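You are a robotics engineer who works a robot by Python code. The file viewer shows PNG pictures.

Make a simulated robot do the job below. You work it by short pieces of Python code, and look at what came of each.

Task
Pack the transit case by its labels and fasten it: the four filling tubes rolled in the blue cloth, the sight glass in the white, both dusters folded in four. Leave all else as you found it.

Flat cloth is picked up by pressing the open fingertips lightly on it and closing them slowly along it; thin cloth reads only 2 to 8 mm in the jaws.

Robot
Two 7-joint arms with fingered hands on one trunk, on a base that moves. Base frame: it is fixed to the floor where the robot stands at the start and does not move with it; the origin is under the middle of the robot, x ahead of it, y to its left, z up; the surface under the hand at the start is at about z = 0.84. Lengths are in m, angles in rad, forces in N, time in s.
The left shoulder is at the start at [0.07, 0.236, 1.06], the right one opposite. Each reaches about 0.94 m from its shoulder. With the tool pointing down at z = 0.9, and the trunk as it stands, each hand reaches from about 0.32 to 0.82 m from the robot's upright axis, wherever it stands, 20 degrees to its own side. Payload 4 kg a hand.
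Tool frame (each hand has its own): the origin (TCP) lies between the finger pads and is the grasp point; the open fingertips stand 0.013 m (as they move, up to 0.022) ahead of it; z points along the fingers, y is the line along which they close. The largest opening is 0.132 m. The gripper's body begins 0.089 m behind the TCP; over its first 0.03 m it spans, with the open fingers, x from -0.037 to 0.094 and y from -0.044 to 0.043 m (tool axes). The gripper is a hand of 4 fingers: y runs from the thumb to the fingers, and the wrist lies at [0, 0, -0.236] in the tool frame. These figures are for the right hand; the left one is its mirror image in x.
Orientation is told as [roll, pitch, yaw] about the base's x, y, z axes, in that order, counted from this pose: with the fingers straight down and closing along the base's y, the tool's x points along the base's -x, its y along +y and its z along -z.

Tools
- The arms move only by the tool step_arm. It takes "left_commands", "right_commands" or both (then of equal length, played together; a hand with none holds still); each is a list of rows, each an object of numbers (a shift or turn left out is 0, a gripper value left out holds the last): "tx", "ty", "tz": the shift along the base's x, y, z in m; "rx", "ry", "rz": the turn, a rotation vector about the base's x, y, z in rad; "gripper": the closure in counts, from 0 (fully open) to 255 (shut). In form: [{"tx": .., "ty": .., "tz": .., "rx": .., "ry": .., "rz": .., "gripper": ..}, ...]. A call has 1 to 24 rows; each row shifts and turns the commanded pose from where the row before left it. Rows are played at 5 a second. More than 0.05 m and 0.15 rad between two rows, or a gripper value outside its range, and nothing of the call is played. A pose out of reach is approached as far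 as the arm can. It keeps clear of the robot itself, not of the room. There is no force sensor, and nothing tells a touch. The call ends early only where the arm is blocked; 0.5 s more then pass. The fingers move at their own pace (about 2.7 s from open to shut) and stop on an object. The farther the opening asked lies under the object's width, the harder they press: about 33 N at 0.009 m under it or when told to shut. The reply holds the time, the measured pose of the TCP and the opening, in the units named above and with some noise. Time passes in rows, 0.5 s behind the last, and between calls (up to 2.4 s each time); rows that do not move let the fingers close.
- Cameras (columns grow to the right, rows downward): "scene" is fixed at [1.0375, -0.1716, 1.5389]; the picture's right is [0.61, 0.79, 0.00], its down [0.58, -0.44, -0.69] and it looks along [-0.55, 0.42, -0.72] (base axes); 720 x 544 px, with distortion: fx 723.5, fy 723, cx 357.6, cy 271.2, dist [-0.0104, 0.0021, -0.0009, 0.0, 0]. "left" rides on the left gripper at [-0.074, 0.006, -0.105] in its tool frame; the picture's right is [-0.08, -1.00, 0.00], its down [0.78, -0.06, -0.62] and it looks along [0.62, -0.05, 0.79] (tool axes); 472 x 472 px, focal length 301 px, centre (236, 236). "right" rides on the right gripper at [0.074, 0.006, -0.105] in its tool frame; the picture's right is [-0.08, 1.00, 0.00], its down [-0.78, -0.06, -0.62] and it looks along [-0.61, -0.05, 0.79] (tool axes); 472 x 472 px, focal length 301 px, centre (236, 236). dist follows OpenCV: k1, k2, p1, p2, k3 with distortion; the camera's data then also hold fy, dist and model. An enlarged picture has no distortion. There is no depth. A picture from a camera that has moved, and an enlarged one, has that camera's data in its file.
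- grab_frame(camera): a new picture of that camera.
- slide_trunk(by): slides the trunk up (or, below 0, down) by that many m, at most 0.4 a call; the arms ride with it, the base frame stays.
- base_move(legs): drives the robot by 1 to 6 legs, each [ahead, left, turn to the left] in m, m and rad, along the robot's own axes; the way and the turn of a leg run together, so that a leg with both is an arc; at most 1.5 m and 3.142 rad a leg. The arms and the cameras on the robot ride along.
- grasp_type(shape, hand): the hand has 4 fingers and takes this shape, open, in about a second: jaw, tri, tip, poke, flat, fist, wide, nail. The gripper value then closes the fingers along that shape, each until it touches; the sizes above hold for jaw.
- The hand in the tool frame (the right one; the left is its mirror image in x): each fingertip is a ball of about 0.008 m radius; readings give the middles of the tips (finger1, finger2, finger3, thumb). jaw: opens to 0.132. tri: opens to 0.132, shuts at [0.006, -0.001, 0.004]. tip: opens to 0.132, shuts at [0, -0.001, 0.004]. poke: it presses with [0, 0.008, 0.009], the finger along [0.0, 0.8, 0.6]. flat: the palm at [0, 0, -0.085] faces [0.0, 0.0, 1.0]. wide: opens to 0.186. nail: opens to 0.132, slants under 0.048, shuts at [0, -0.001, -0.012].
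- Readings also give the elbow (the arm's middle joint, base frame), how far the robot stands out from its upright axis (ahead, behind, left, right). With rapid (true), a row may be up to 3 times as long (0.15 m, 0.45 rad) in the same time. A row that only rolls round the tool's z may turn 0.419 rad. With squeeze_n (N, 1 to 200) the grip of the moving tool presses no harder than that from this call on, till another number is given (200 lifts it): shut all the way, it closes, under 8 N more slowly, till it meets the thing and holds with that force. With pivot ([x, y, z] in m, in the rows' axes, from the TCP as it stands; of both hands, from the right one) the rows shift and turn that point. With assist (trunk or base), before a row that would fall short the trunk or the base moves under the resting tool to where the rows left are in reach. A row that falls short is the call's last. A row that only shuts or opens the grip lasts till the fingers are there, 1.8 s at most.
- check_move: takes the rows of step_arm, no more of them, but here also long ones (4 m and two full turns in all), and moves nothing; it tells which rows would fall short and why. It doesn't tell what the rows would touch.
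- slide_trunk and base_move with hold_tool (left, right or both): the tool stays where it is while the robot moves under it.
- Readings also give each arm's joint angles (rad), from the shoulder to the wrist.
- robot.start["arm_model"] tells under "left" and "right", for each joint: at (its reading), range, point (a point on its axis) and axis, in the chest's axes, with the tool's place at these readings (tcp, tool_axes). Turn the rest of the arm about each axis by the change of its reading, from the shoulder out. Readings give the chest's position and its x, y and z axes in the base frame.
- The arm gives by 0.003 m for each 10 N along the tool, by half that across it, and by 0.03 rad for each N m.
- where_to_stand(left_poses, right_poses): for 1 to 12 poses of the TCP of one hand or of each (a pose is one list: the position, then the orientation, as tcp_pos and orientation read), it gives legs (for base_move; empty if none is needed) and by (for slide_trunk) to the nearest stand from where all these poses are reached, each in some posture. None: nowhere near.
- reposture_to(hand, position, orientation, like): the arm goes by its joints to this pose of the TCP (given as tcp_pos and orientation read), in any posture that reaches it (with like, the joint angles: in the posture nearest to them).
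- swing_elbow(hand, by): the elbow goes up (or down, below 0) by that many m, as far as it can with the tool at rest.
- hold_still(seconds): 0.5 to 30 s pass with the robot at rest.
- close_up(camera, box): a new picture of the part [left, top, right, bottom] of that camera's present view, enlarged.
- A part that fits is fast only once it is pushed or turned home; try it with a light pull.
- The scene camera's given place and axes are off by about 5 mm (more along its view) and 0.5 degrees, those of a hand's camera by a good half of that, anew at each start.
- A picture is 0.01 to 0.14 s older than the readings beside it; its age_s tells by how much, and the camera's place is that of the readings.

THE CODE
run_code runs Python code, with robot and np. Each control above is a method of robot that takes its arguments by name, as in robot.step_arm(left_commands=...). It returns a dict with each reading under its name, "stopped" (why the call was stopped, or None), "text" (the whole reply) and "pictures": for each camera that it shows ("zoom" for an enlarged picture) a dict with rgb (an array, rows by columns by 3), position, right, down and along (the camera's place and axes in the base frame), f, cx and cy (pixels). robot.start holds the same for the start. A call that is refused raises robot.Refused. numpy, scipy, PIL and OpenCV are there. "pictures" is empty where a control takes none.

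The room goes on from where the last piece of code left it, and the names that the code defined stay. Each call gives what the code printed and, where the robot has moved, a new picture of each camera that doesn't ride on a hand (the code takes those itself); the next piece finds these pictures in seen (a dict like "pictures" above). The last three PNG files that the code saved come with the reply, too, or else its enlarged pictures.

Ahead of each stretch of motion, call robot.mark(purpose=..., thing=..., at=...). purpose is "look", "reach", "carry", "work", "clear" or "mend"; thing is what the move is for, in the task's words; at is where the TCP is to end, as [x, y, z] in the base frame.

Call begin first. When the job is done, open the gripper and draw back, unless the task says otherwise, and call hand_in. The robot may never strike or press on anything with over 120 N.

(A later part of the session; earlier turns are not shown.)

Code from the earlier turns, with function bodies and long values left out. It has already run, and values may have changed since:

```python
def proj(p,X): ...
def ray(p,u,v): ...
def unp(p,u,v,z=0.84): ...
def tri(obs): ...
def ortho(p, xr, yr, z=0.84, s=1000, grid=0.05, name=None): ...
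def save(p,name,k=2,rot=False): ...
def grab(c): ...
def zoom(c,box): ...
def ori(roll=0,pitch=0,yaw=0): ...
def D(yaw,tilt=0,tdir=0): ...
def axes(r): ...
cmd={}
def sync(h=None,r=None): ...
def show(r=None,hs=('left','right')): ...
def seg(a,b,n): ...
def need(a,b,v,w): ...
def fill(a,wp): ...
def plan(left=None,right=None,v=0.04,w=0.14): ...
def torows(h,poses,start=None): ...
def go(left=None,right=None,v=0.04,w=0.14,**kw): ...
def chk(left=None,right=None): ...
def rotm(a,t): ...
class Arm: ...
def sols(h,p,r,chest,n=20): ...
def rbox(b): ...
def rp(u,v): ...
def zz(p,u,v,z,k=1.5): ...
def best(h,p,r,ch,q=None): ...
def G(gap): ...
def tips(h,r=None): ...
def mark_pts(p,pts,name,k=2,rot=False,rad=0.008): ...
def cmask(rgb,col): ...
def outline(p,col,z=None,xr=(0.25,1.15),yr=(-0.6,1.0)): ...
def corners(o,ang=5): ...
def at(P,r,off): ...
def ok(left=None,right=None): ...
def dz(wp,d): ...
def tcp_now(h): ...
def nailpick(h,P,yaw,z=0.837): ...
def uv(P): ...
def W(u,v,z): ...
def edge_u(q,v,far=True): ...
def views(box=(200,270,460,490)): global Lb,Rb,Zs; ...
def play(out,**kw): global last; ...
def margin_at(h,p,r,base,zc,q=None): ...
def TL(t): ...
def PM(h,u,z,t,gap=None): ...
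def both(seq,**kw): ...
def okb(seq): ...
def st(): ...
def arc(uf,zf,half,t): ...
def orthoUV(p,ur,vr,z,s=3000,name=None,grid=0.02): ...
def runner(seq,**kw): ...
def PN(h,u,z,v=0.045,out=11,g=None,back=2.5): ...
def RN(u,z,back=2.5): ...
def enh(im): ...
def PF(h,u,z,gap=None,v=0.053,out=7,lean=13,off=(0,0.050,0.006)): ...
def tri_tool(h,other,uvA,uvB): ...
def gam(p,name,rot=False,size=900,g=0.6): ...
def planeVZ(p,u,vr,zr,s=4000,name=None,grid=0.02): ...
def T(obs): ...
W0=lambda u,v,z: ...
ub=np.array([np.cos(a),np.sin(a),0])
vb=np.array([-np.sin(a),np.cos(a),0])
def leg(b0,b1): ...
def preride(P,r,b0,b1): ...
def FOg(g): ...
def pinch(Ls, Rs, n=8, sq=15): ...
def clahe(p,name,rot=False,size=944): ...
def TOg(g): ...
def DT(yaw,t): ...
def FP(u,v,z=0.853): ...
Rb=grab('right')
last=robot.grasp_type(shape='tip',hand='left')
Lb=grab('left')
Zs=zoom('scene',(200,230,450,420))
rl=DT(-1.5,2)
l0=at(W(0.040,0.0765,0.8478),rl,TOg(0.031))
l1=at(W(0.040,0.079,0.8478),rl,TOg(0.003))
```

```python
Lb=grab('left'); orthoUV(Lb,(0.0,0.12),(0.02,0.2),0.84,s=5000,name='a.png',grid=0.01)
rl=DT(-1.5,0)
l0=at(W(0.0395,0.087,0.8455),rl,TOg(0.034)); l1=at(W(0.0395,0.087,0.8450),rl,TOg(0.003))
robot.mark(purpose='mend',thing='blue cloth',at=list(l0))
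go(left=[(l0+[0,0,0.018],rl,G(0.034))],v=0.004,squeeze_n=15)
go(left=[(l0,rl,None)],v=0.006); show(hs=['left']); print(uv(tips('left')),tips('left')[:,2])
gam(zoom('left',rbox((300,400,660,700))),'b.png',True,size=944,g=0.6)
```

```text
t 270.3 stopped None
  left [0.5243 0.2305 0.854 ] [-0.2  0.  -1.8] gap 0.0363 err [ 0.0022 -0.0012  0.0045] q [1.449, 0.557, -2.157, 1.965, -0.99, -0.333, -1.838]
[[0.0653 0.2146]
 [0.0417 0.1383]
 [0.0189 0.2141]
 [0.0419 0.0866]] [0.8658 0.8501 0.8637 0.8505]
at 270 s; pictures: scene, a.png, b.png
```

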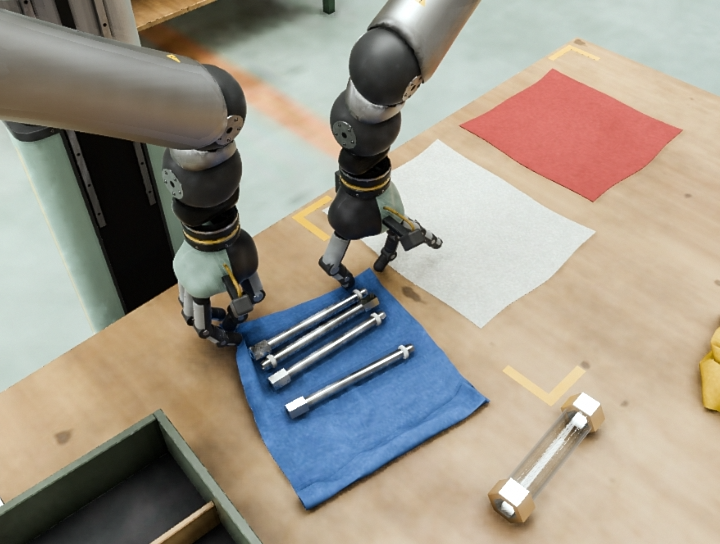

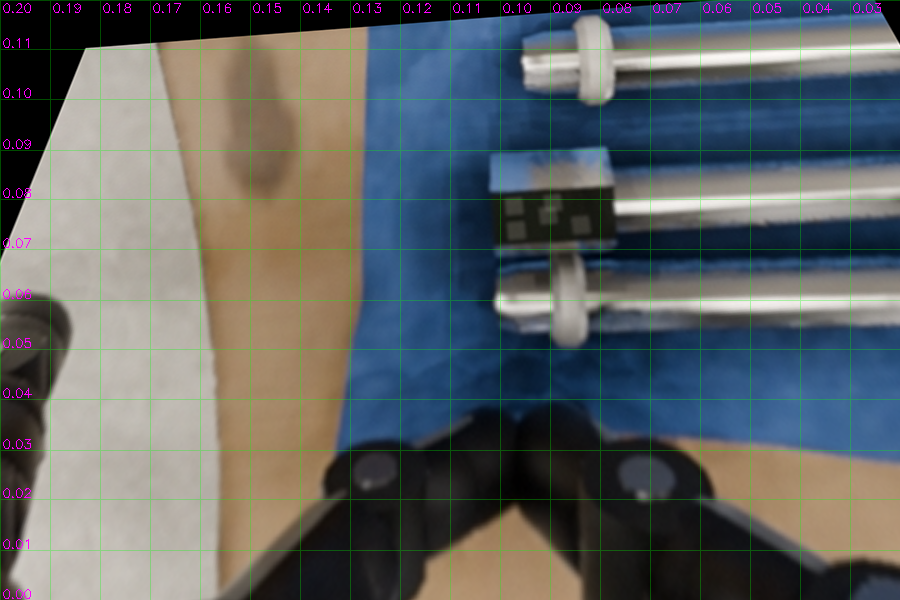

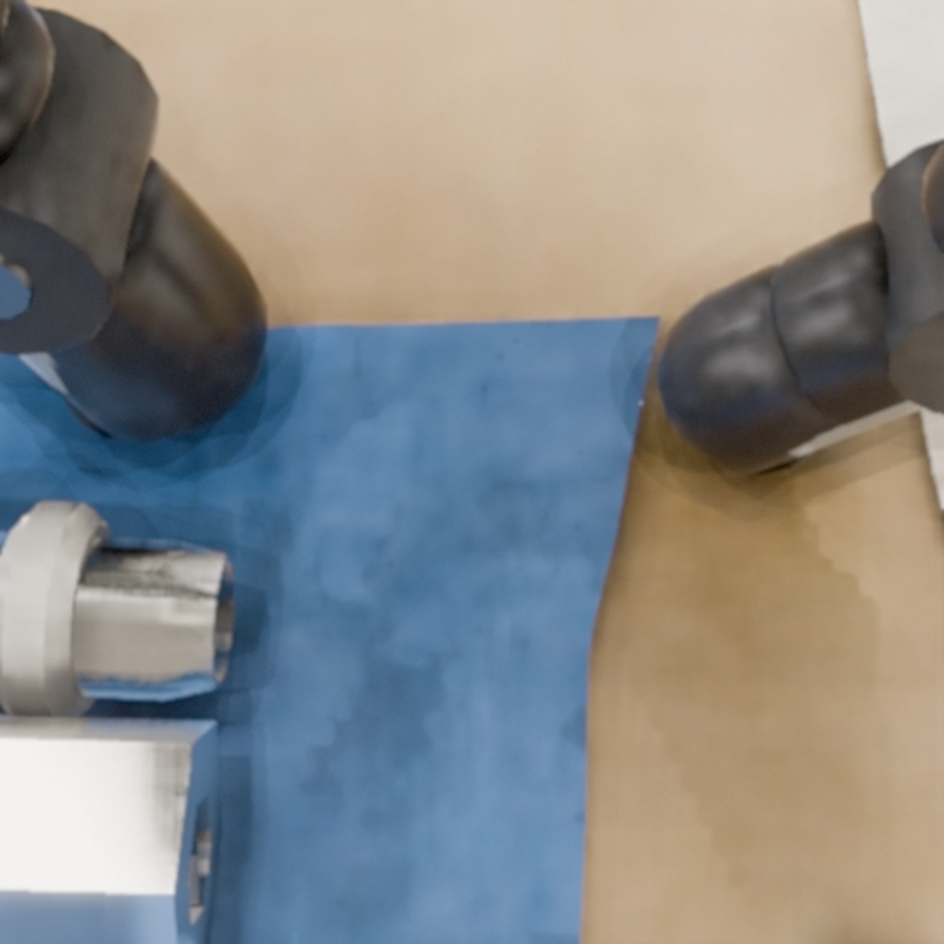

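```python
rl2=DT(-1.5,-2)
lm=at(W(0.0395,0.087,0.8455),rl2,TOg(0.016)); l1=at(W(0.0395,0.088,0.8455),rl2,TOg(0.003))
play({'left':seg(cmd['left'],[lm,rl2,G(0.016)],5)},squeeze_n=15)
show(hs=['left']); print(uv(tips('left')),tips('left')[:,2])
gam(zoom('left',rbox((300,400,660,700))),'b.png',True,size=944,g=0.6)
```

```text
t 271.8 stopped None
  left [0.5251 0.2212 0.8536] [-1.9 -0.1 -1.8] gap 0.0148 err [ 0.0032 -0.0017  0.0047] q [1.438, 0.562, -2.147, 1.969, -0.963, -0.335, -1.848]
[[0.0667 0.2024]
 [0.0434 0.1149]
 [0.02   0.2065]
 [0.0428 0.0893]] [0.8587 0.8495 0.8612 0.8525]
at 272 s; pictures: scene, b.png
```

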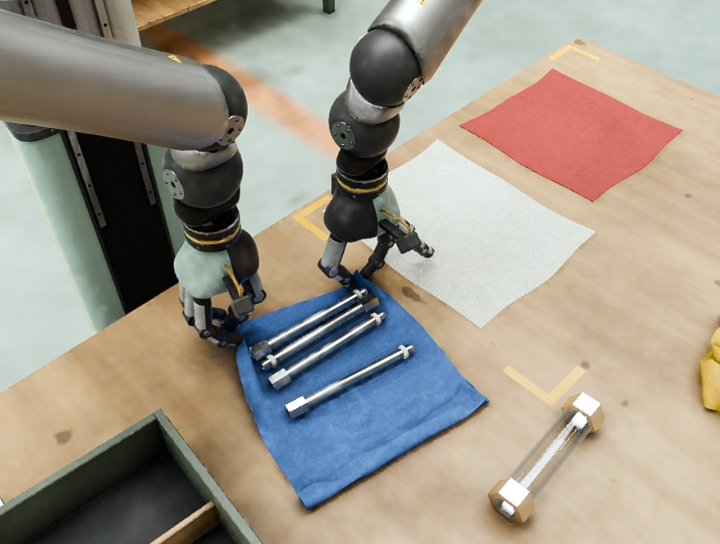

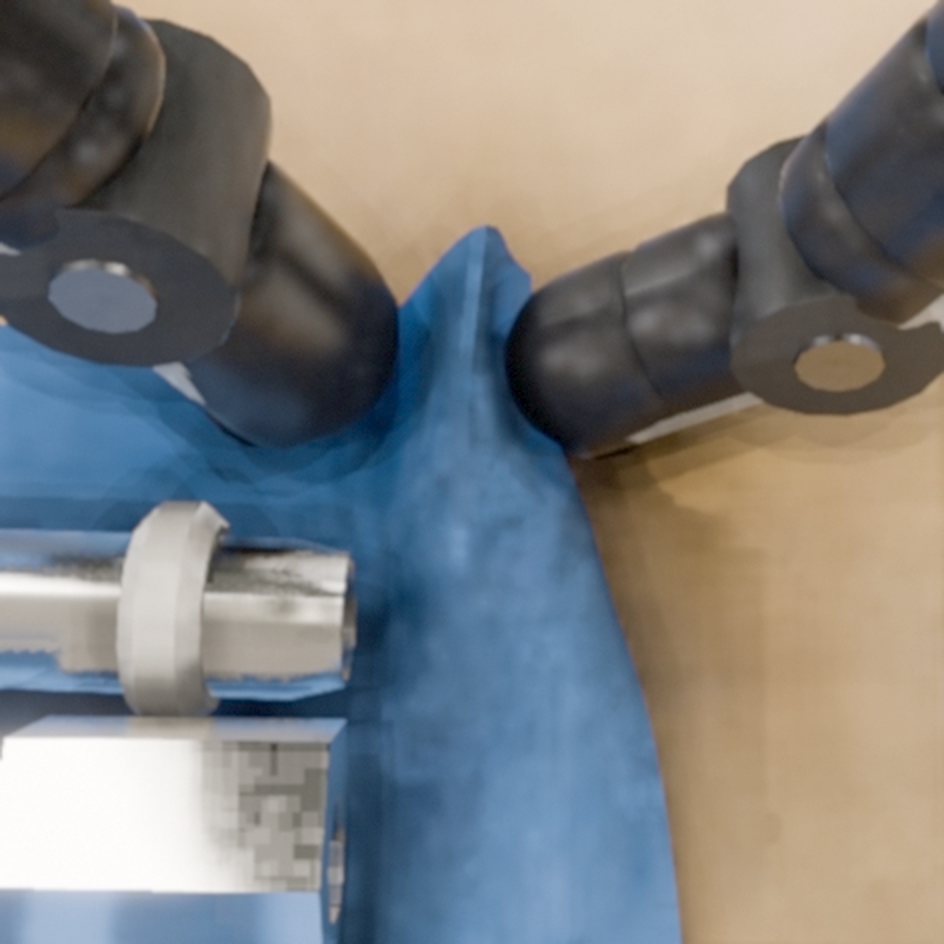

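```python
pinch((l1+[0,0,0.001],DT(-1.5,0)),None,n=3)
show(hs=['left']); print(uv(tips('left')),tips('left')[:,2])
robot.mark(purpose='work',thing='blue cloth',at=list(W(0.205,0.1,0.882)))
go(left=[(cmd['left'][0]+[0.001,0.002,0.015],None,None)],v=0.007)
show(); views((170,230,450,440))
```

```text
t 273.5 stopped None
  left [0.5249 0.217  0.8533] [-0.3 -0.2 -1.7] gap 0.0124 err [ 0.0031 -0.0004  0.0032] q [1.435, 0.518, -2.142, 1.957, -0.998, -0.34, -1.805]
[[0.0657 0.1837]
 [0.0429 0.1068]
 [0.02   0.1797]
 [0.0423 0.089 ]] [0.8521 0.8523 0.8499 0.8529]
t 274.6 stopped None
  left [0.5253 0.2193 0.862 ] [-0.1  0.1 -1.5] gap 0.009 err [ 0.0025 -0.0001 -0.0031] q [1.457, 0.531, -2.135, 1.984, -1.023, -0.33, -1.784]
  right [0.5041 0.0394 0.863 ] [  2.1   0.1 173. ] gap 0.0 err [ 0.0032  0.0003 -0.0033] q [1.525, 0.108, -2.21, 1.887, -1.0, -0.227, -1.286]
at 275 s; pictures: scene, r.png, l.png, z.png
```

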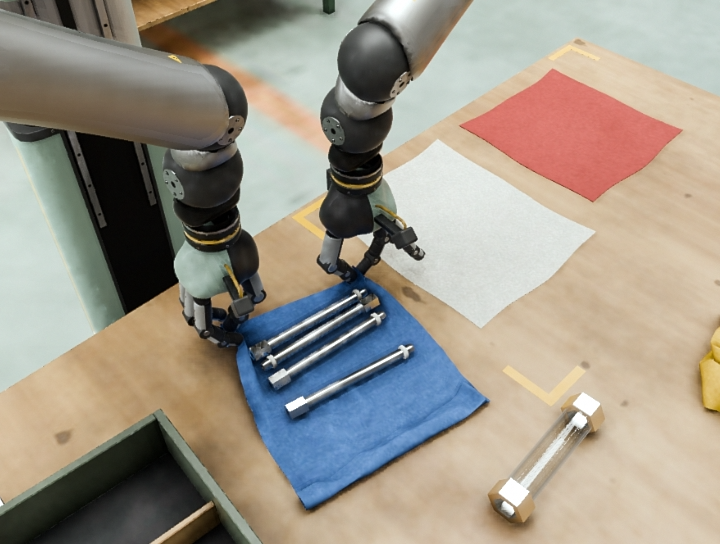

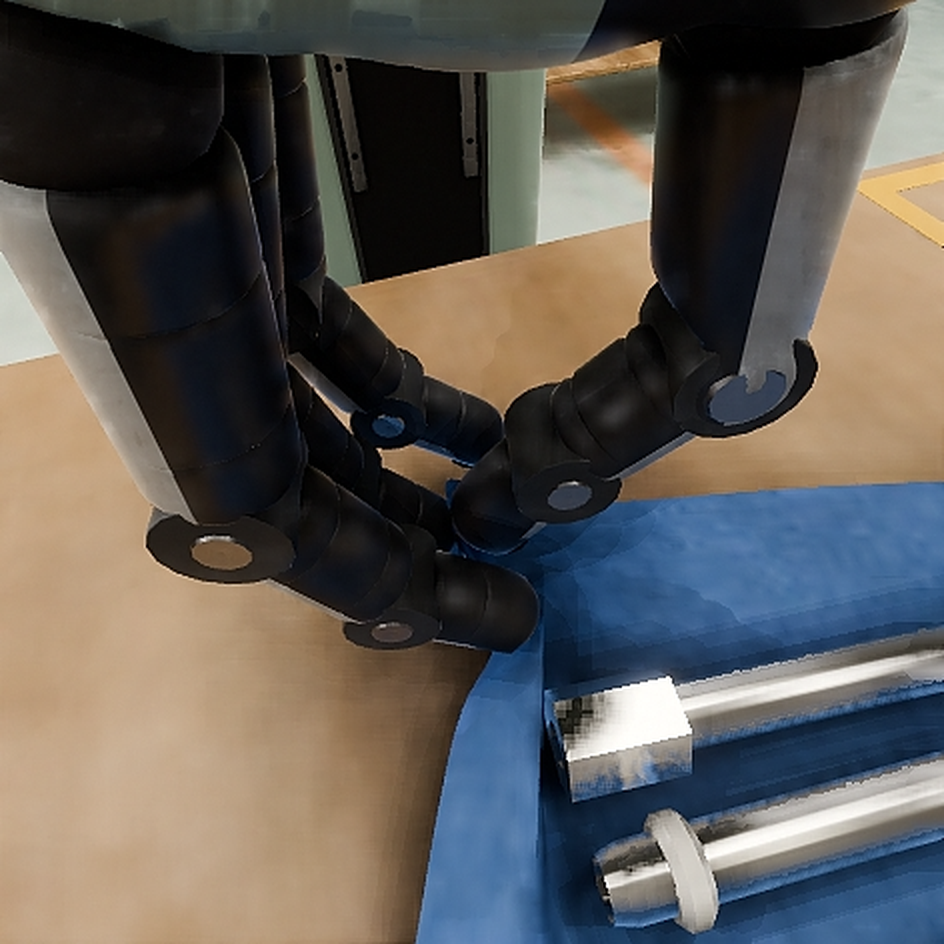

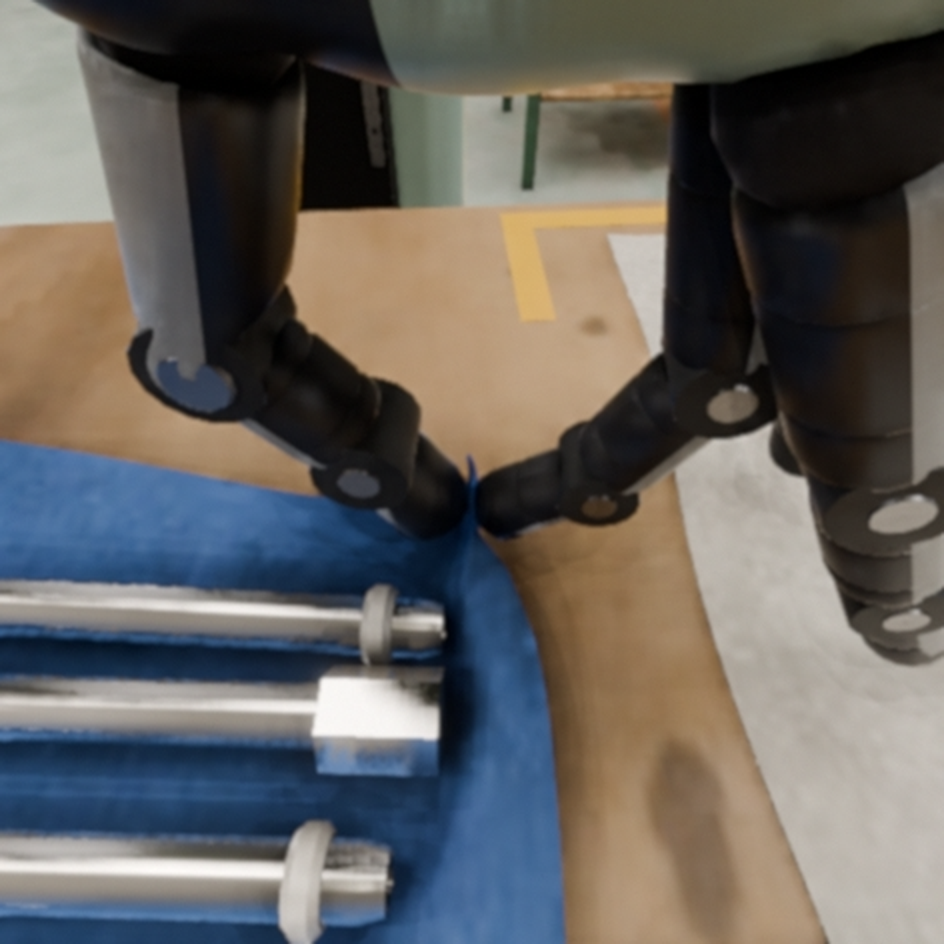

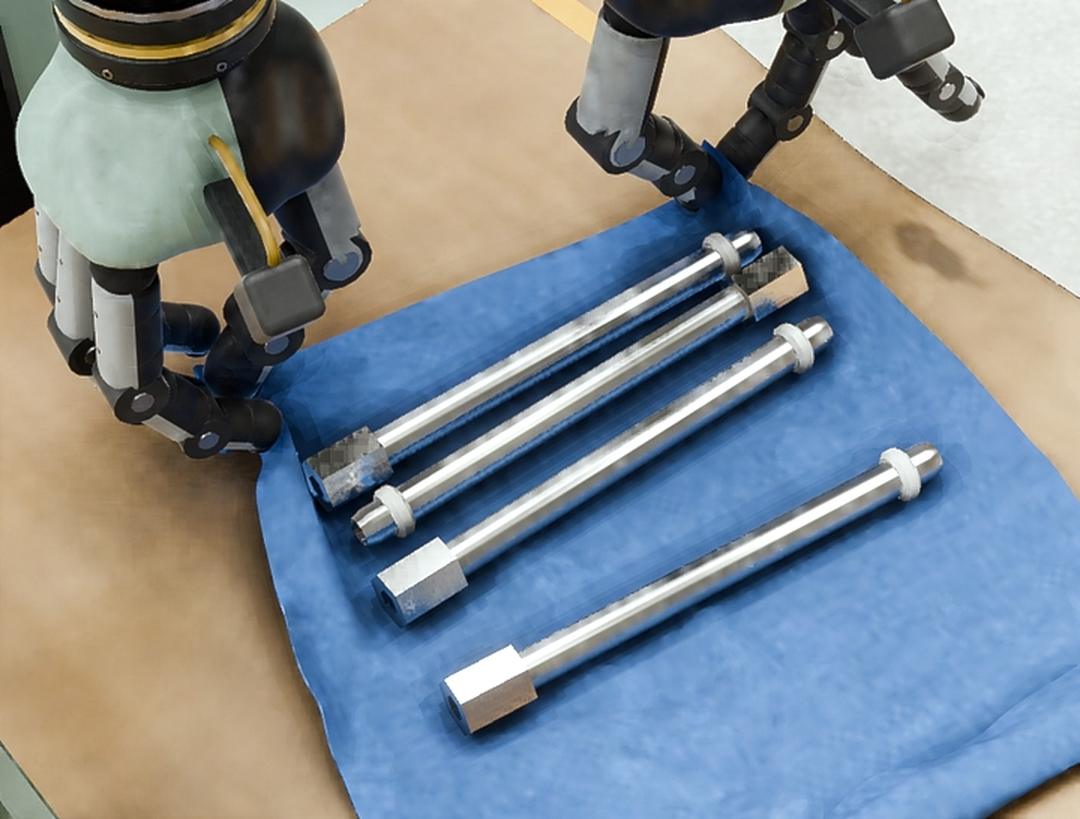

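```python
ax=0.997*ub-0.078*vb; lat=0.078*ub+0.997*vb
L0=cmd['left'][0]*[1,1,0]; R0_=cmd['right'][0]*[1,1,0]
def two(pts,wid=0.004): 
    return ([(L0+d*ax+wid*lat+[0,0,z],None,None) for d,z in pts],[(R0_+d*ax-wid*lat+[0,0,z],None,None) for d,z in pts])
wl,wr=two([(0.005,0.881),(0.025,0.891),(0.09,0.892)])
robot.mark(purpose='work',thing='blue cloth',at=list(wl[-1][0]))
go(left=wl,right=wr,v=[0.005,0.006,0.008])
show(); views((190,230,470,440))
```

```text
t 278.5 stopped None
  left [0.6157 0.2108 0.8905] [-0.3  0.1 -1.7] gap 0.0066 err [ 0.003  -0.0032 -0.0015] q [1.539, 0.471, -2.084, 1.758, -1.051, -0.122, -1.915]
  right [0.5917 0.0267 0.8897] [  1.8  -0.1 173. ] gap 0.0 err [ 0.0017  0.001  -0.0023] q [1.614, 0.155, -2.203, 1.717, -0.979, -0.042, -1.48]
at 279 s; pictures: scene, r.png, l.png, z.png
```

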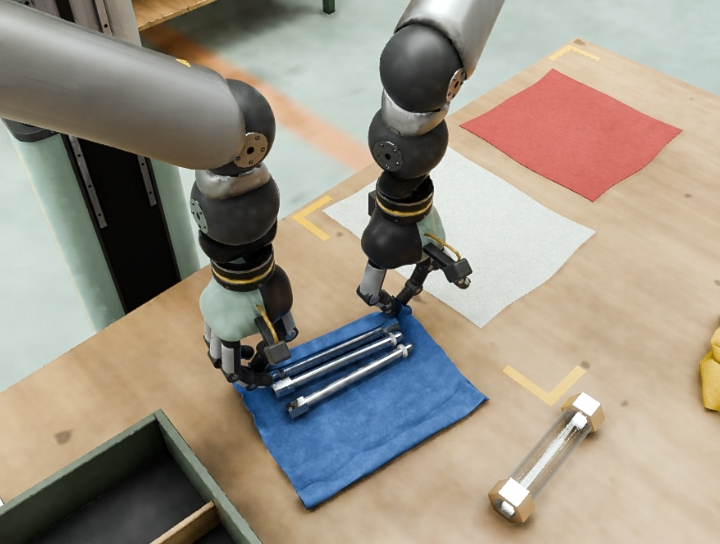

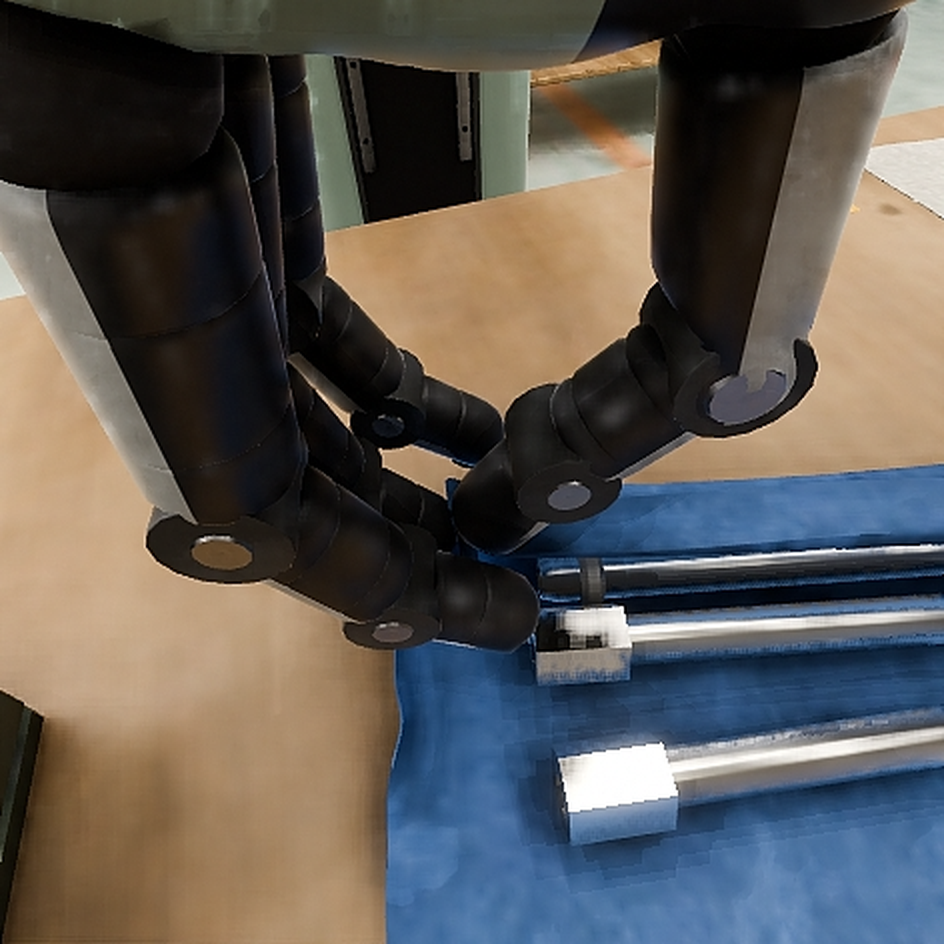

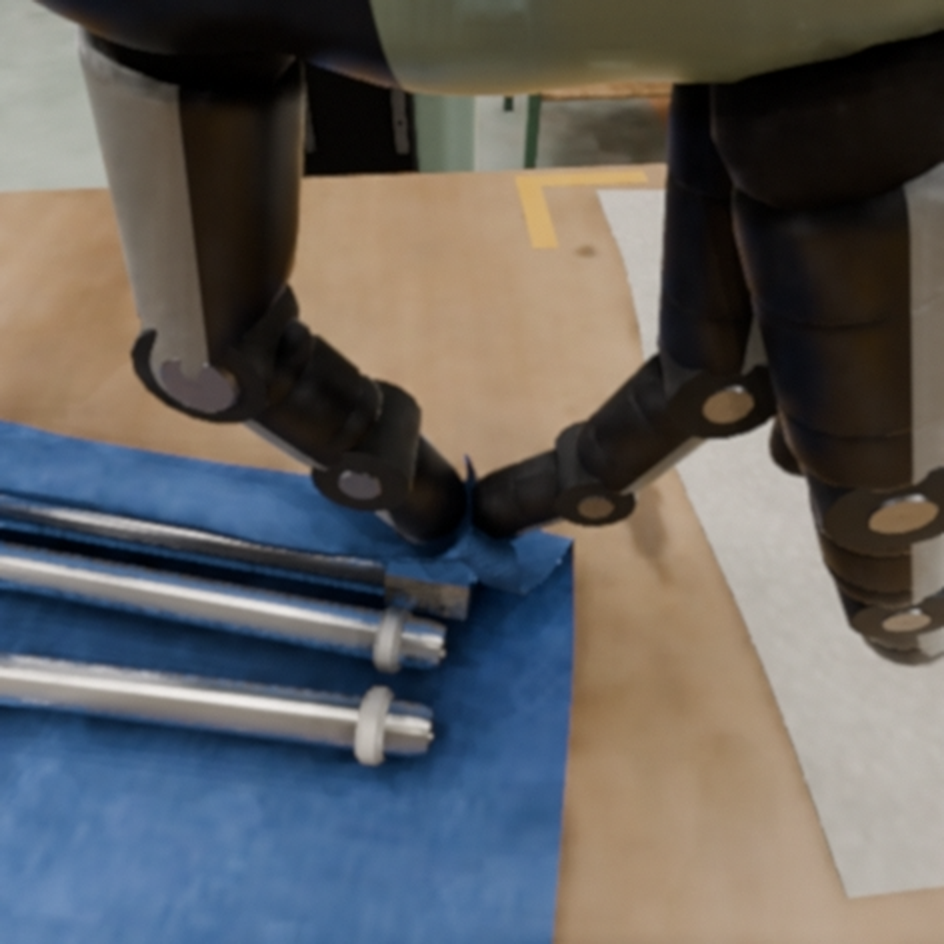

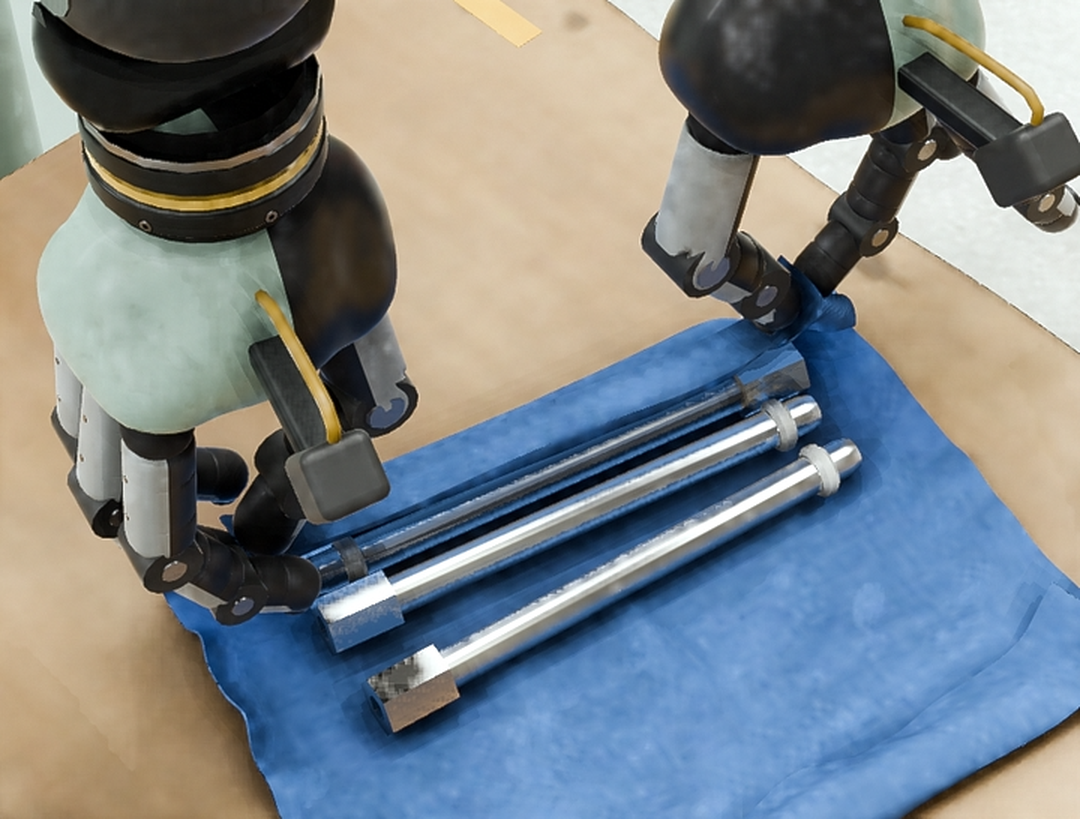

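```python
wl,wr=two([(0.168,0.889)])
robot.mark(purpose='work',thing='blue cloth',at=list(wl[-1][0]))
go(left=wl,right=wr,v=0.008)
show(); views((230,280,510,500))
orthoUV(Zs,(0.08,0.32),(-0.15,0.15),0.85,s=3500,name='z.png',grid=0.01)
```

```text
t 281.0 stopped None
  left [0.6948 0.2024 0.8881] [-0.3  0.1 -1.7] gap 0.0066 err [ 0.0045 -0.0035 -0.0009] q [1.525, 0.349, -2.077, 1.429, -1.044, 0.03, -2.077]
  right [0.671  0.0179 0.885 ] [  1.8  -0.1 173.1] gap 0.0 err [ 0.0034  0.0003 -0.004 ] q [1.604, 0.119, -2.229, 1.435, -0.956, 0.108, -1.676]
at 281 s; pictures: scene, r.png, l.png, z.png
```

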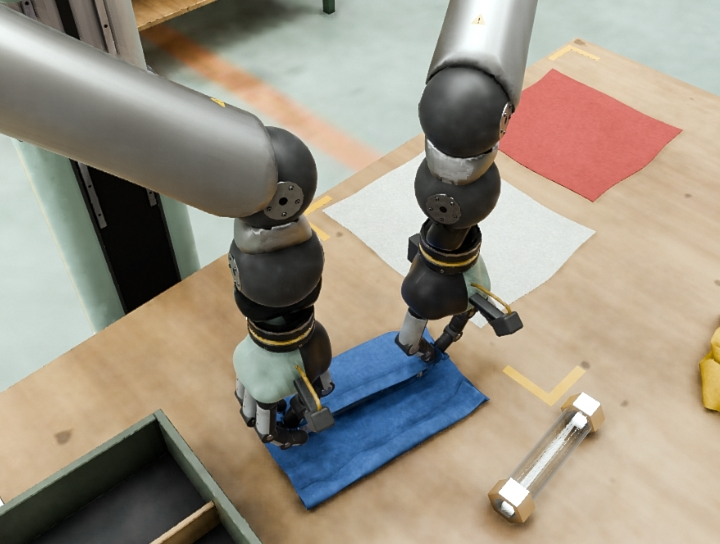

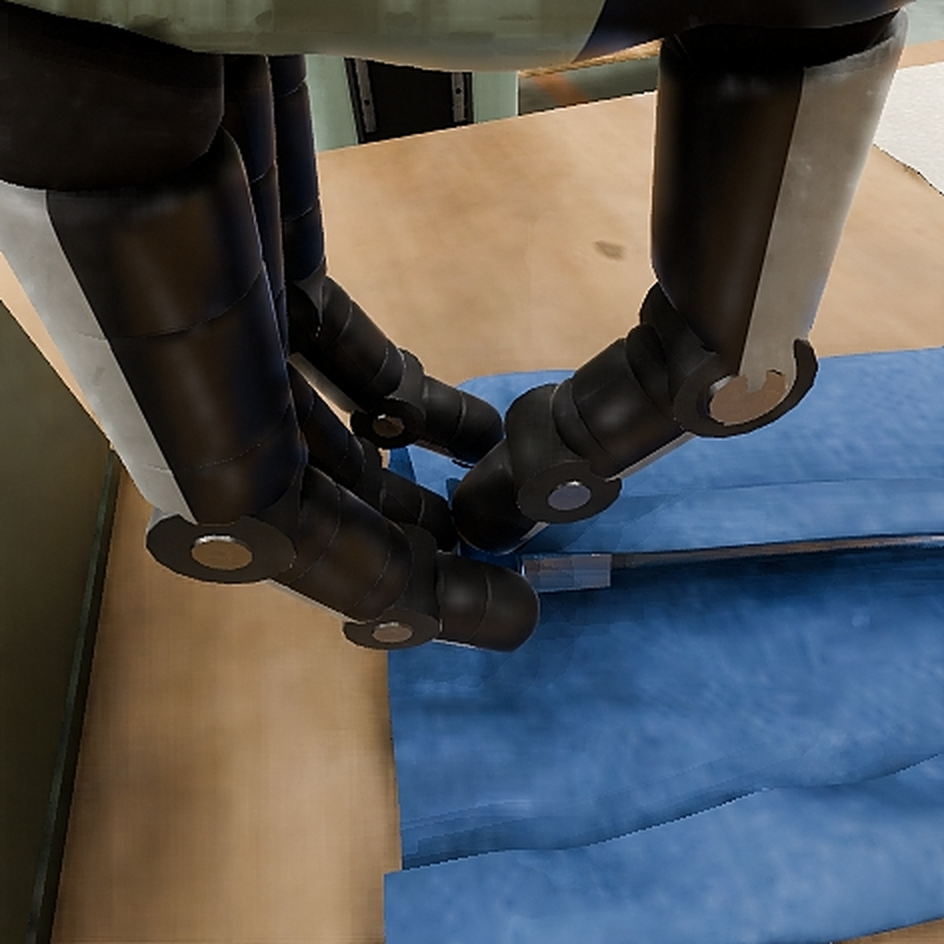

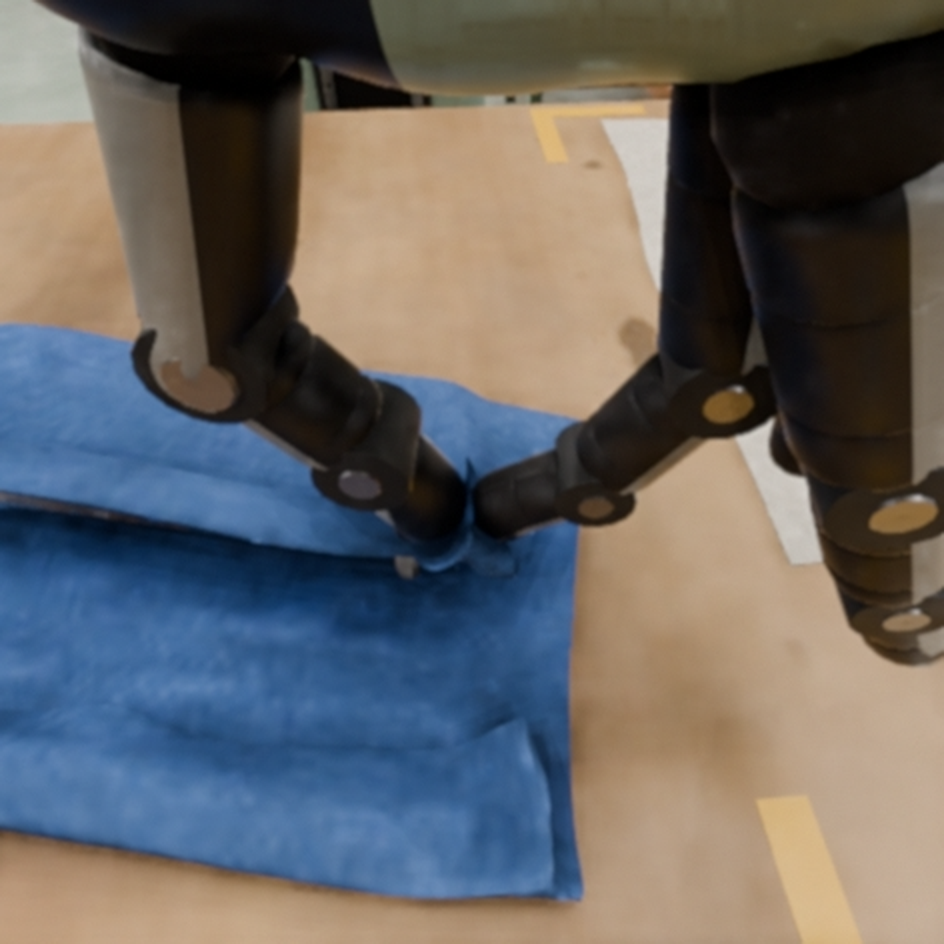

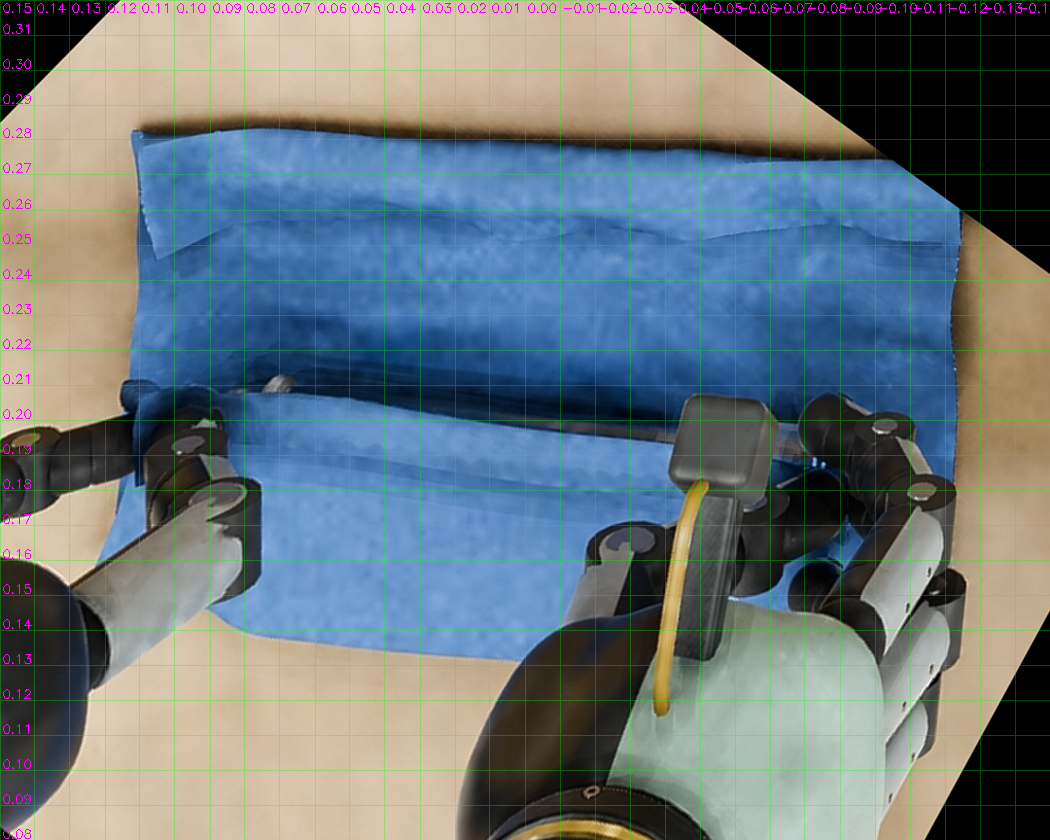

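```python
wl,wr=two([(0.178,0.880)],wid=0.008)
robot.mark(purpose='work',thing='blue cloth',at=list(wl[-1][0]))
go(left=wl,right=wr,v=0.006)
robot.mark(purpose='clear',thing='blue cloth',at=list(W(0.265,0.11,0.905)))
go(left=[(cmd['left'][0]+0.008*lat,None,G(0.026))],right=[(cmd['right'][0]-0.008*lat,None,G(0.026))],v=0.002,squeeze_n=20)
go(left=[(cmd['left'][0]+[0,0,0.025],None,None)],right=[(cmd['right'][0]+[0,0,0.025],None,None)],v=0.012)
show(); views((230,280,510,500))
```

```text
t 284.7 stopped None
  left [0.7058 0.2174 0.9027] [-0.1  0.1 -1.6] gap 0.0266 err [ 0.0043  0.0006 -0.0023] q [1.555, 0.368, -2.075, 1.419, -1.063, 0.058, -2.105]
  right [0.6792 0.0027 0.9021] [  2.2   0.2 173. ] gap 0.026 err [ 0.003  -0.0019 -0.0029] q [1.639, 0.154, -2.225, 1.457, -0.972, 0.124, -1.693]
at 285 s; pictures: scene, r.png, l.png, z.png
```

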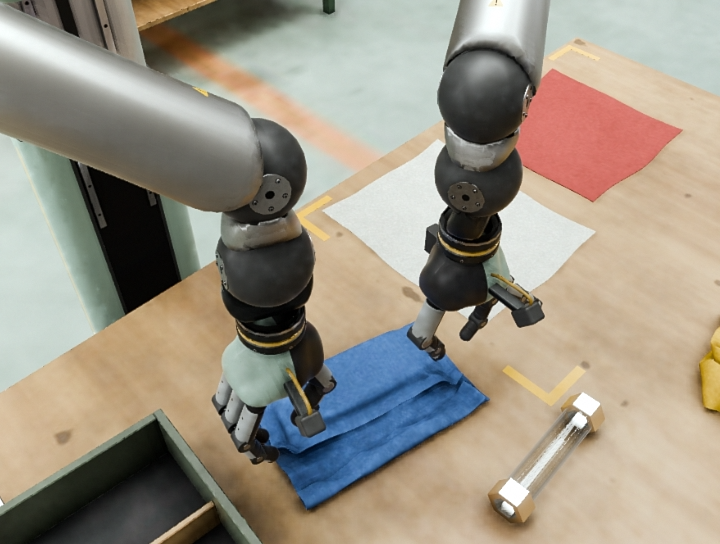

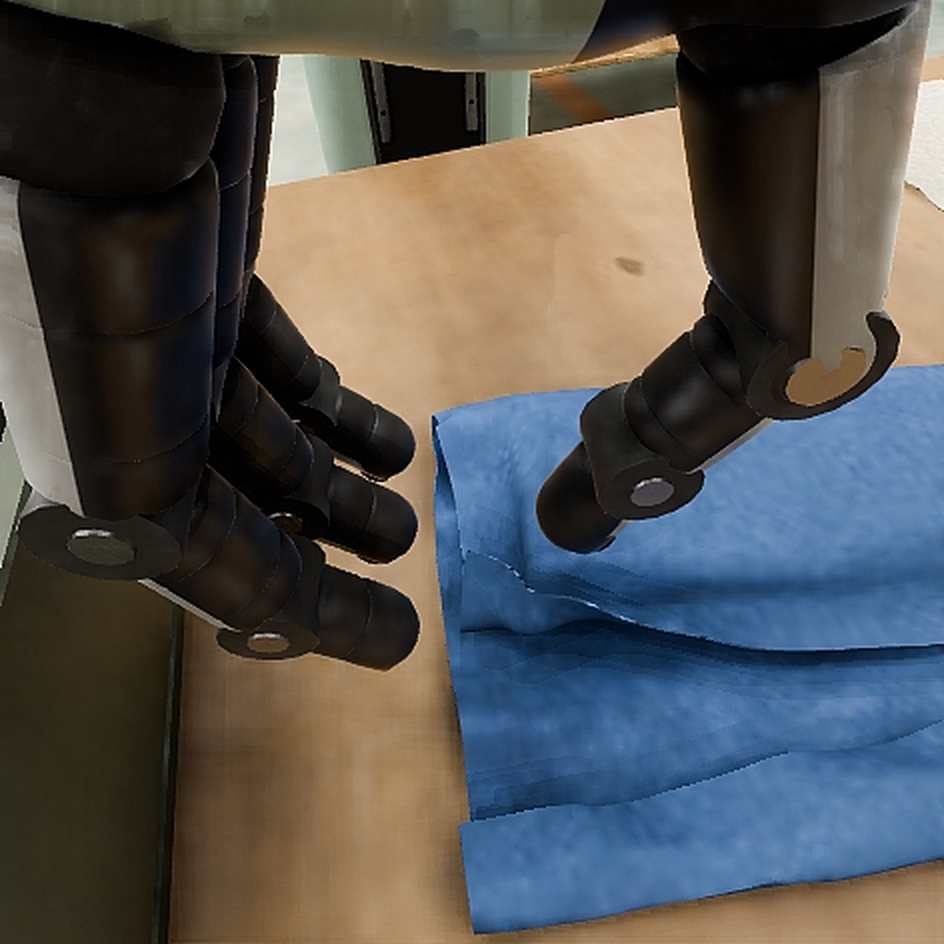

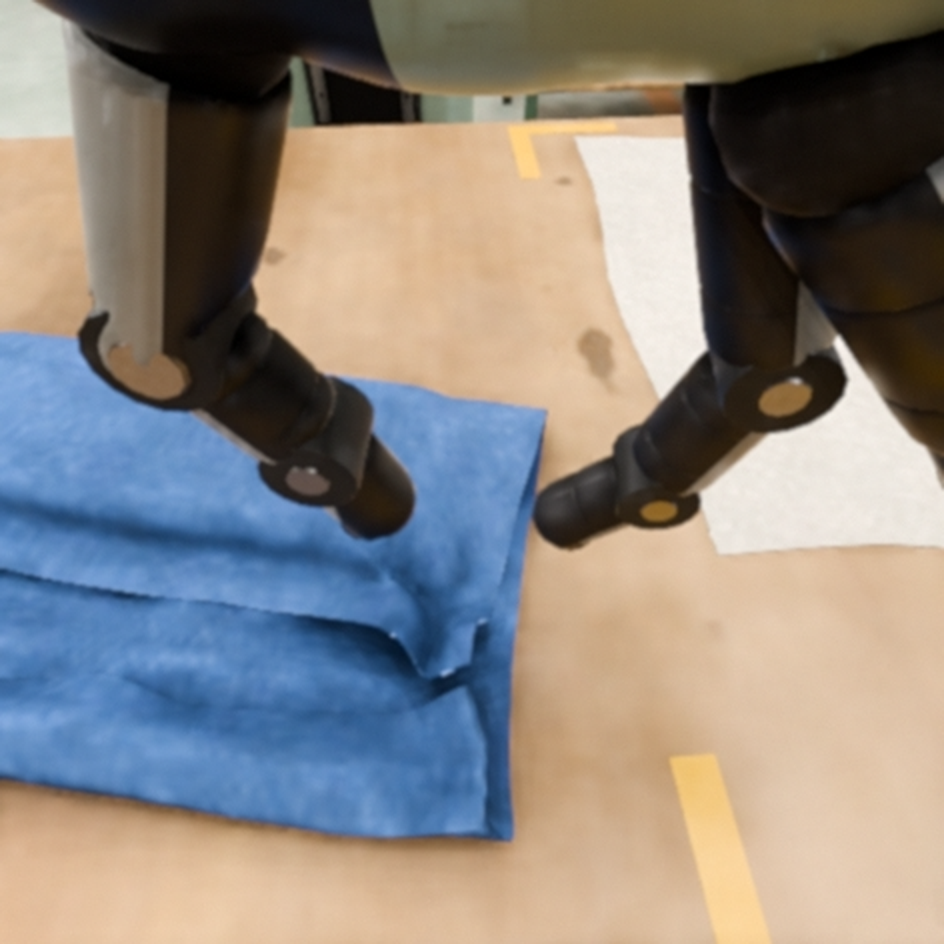

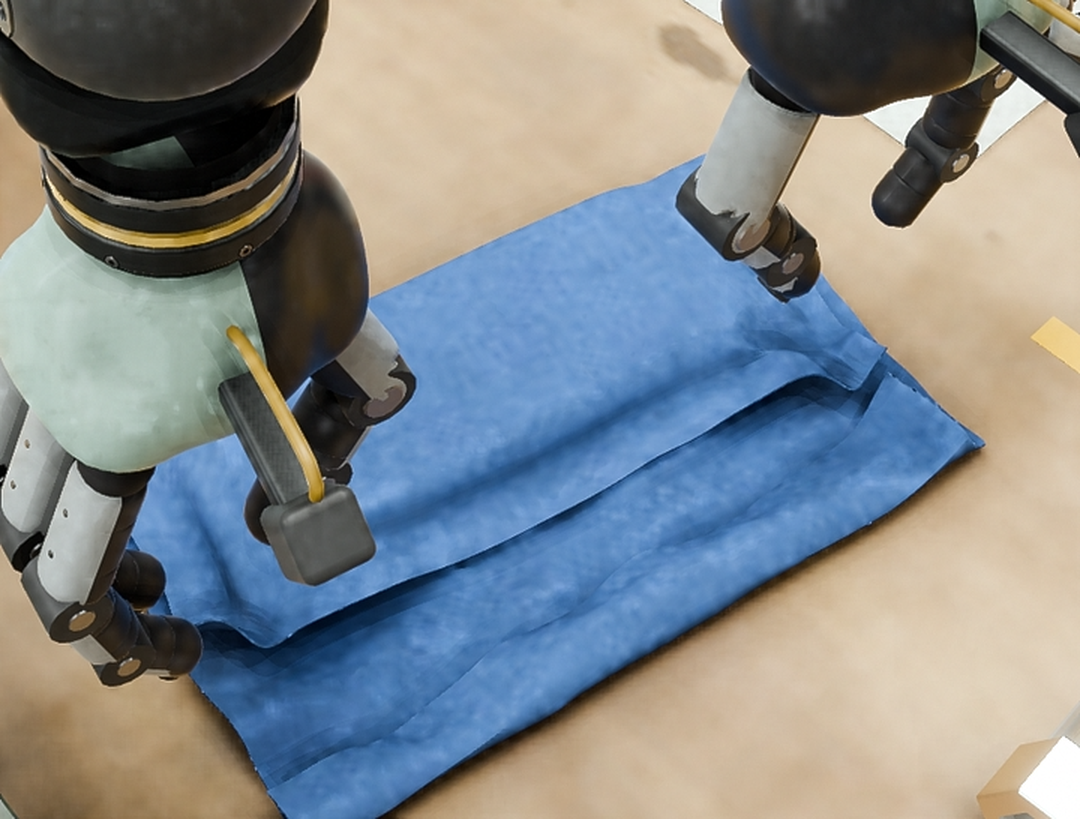

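```python
Za=zoom('left',rbox((360,620,600,860))); gam(Za,'a.png',True,size=944,g=0.8)
Zb=zoom('scene',(440,360,500,410)); gam(Zb,'b.png',size=944,g=0.8)
Zc=zoom('scene',(275,465,335,515)); gam(Zc,'c.png',size=944,g=0.8)
Zd=zoom('right',rbox((400,760,580,940)))
```

```text
at 285 s; pictures: a.png, b.png, c.png
```

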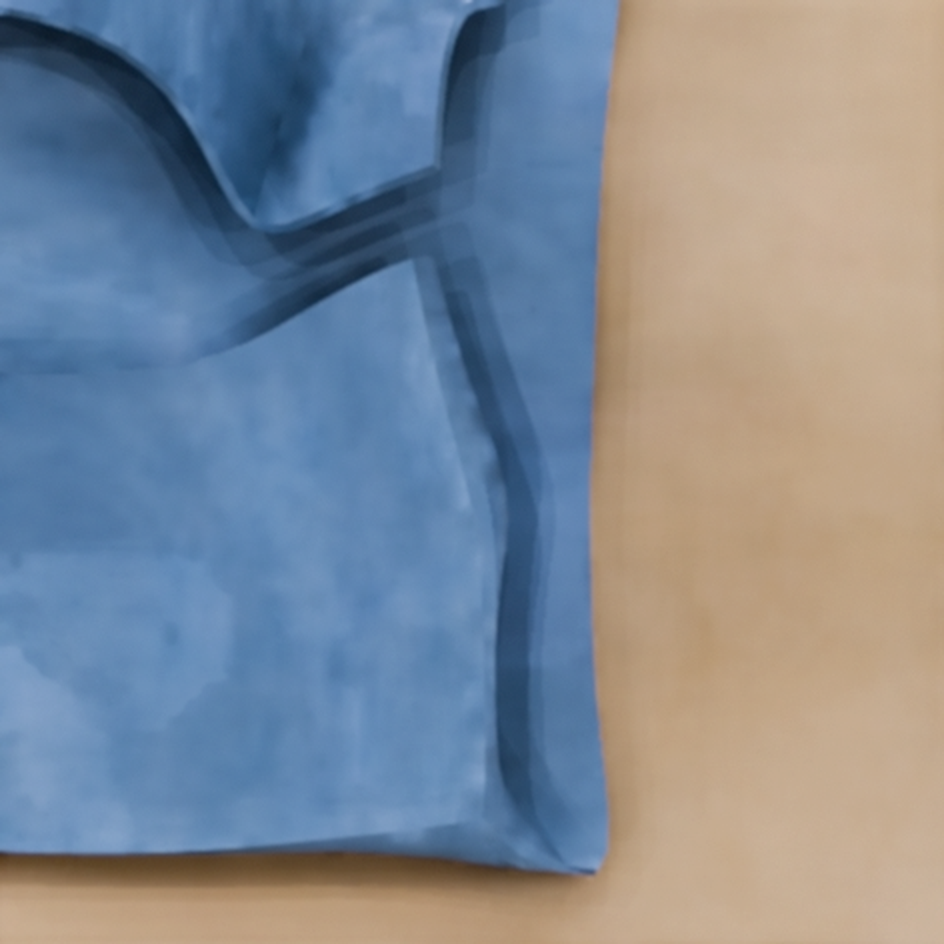

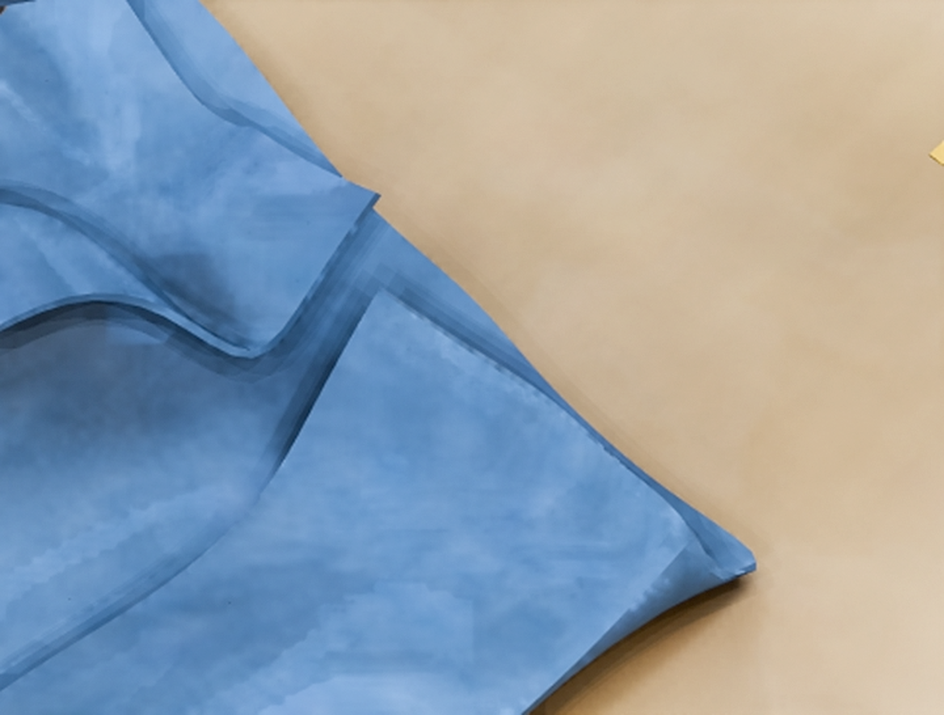

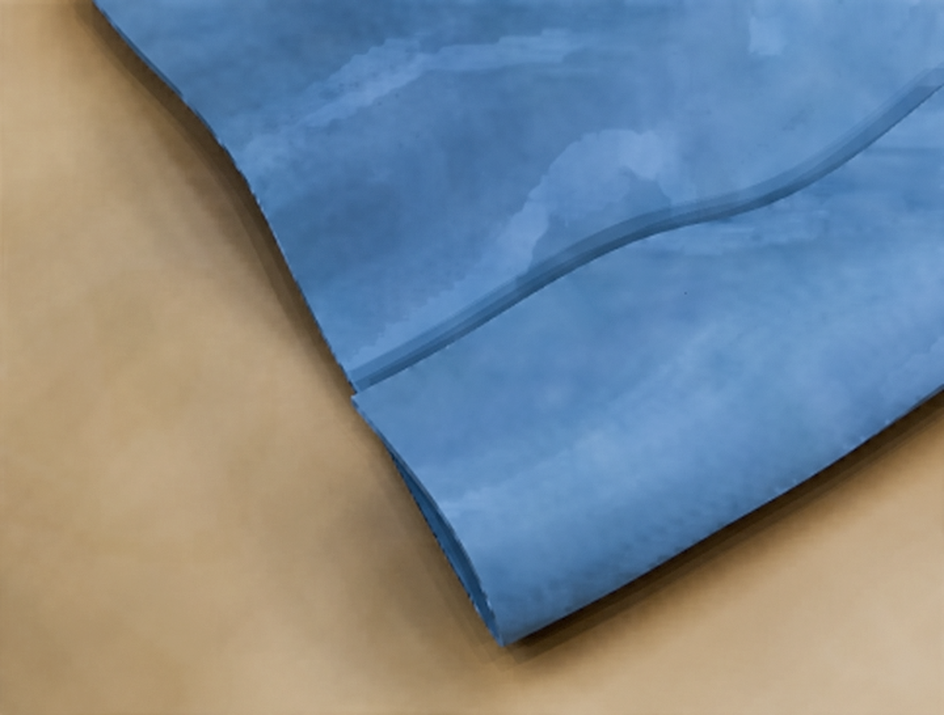

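```python
k=944/720
T([(Za,*rp(412,258)),(Zb,381/k,290/k)]); T([(Za,*rp(485,818)),(Zb,690/k,535/k)]); T([(Za,*rp(597,873)),(Zb,757/k,570/k)]); T([(Za,*rp(438,165)),(Zb,380/k,196/k)])
T([(Rb,*rp(461,824)),(Zc,352/k,396/k)]); T([(Rb,*rp(473,934)),(Zc,503/k,645/k)])
print(uv(unp(Za,*rp(592,500),0.84)),uv(unp(Za,*rp(500,500),0.852)))
print(uv(unp(Rb,*rp(471,815),0.84)))
T([(Rb,*rp(800,651)),(Zs,430/1.5,578/1.5)])
```

```text
[0.7278 0.2175 0.8511] [0.2454 0.1052] [0.001 0.001]
[0.7582 0.2236 0.846 ] [0.2756 0.112 ] [0.0005 0.0005]
[0.7597 0.2308 0.8365] [0.277  0.1193] [0.0008 0.0008]
[0.7247 0.2191 0.8594] [0.2423 0.1066] [0.001 0.001]
[ 0.7317 -0.0135  0.8593] [ 0.2554 -0.1256] [0.0013 0.0013]
[ 0.7509 -0.0146  0.8546] [ 0.2746 -0.1263] [0.0009 0.0009]
[0.2557 0.1177] [0.259  0.1116]
[ 0.2521 -0.1224]
[0.7304 0.0421 0.9162] [ 0.2527 -0.0701] [0.0026 0.0026]
at 285 s; pictures: none, as the robot has not moved
```

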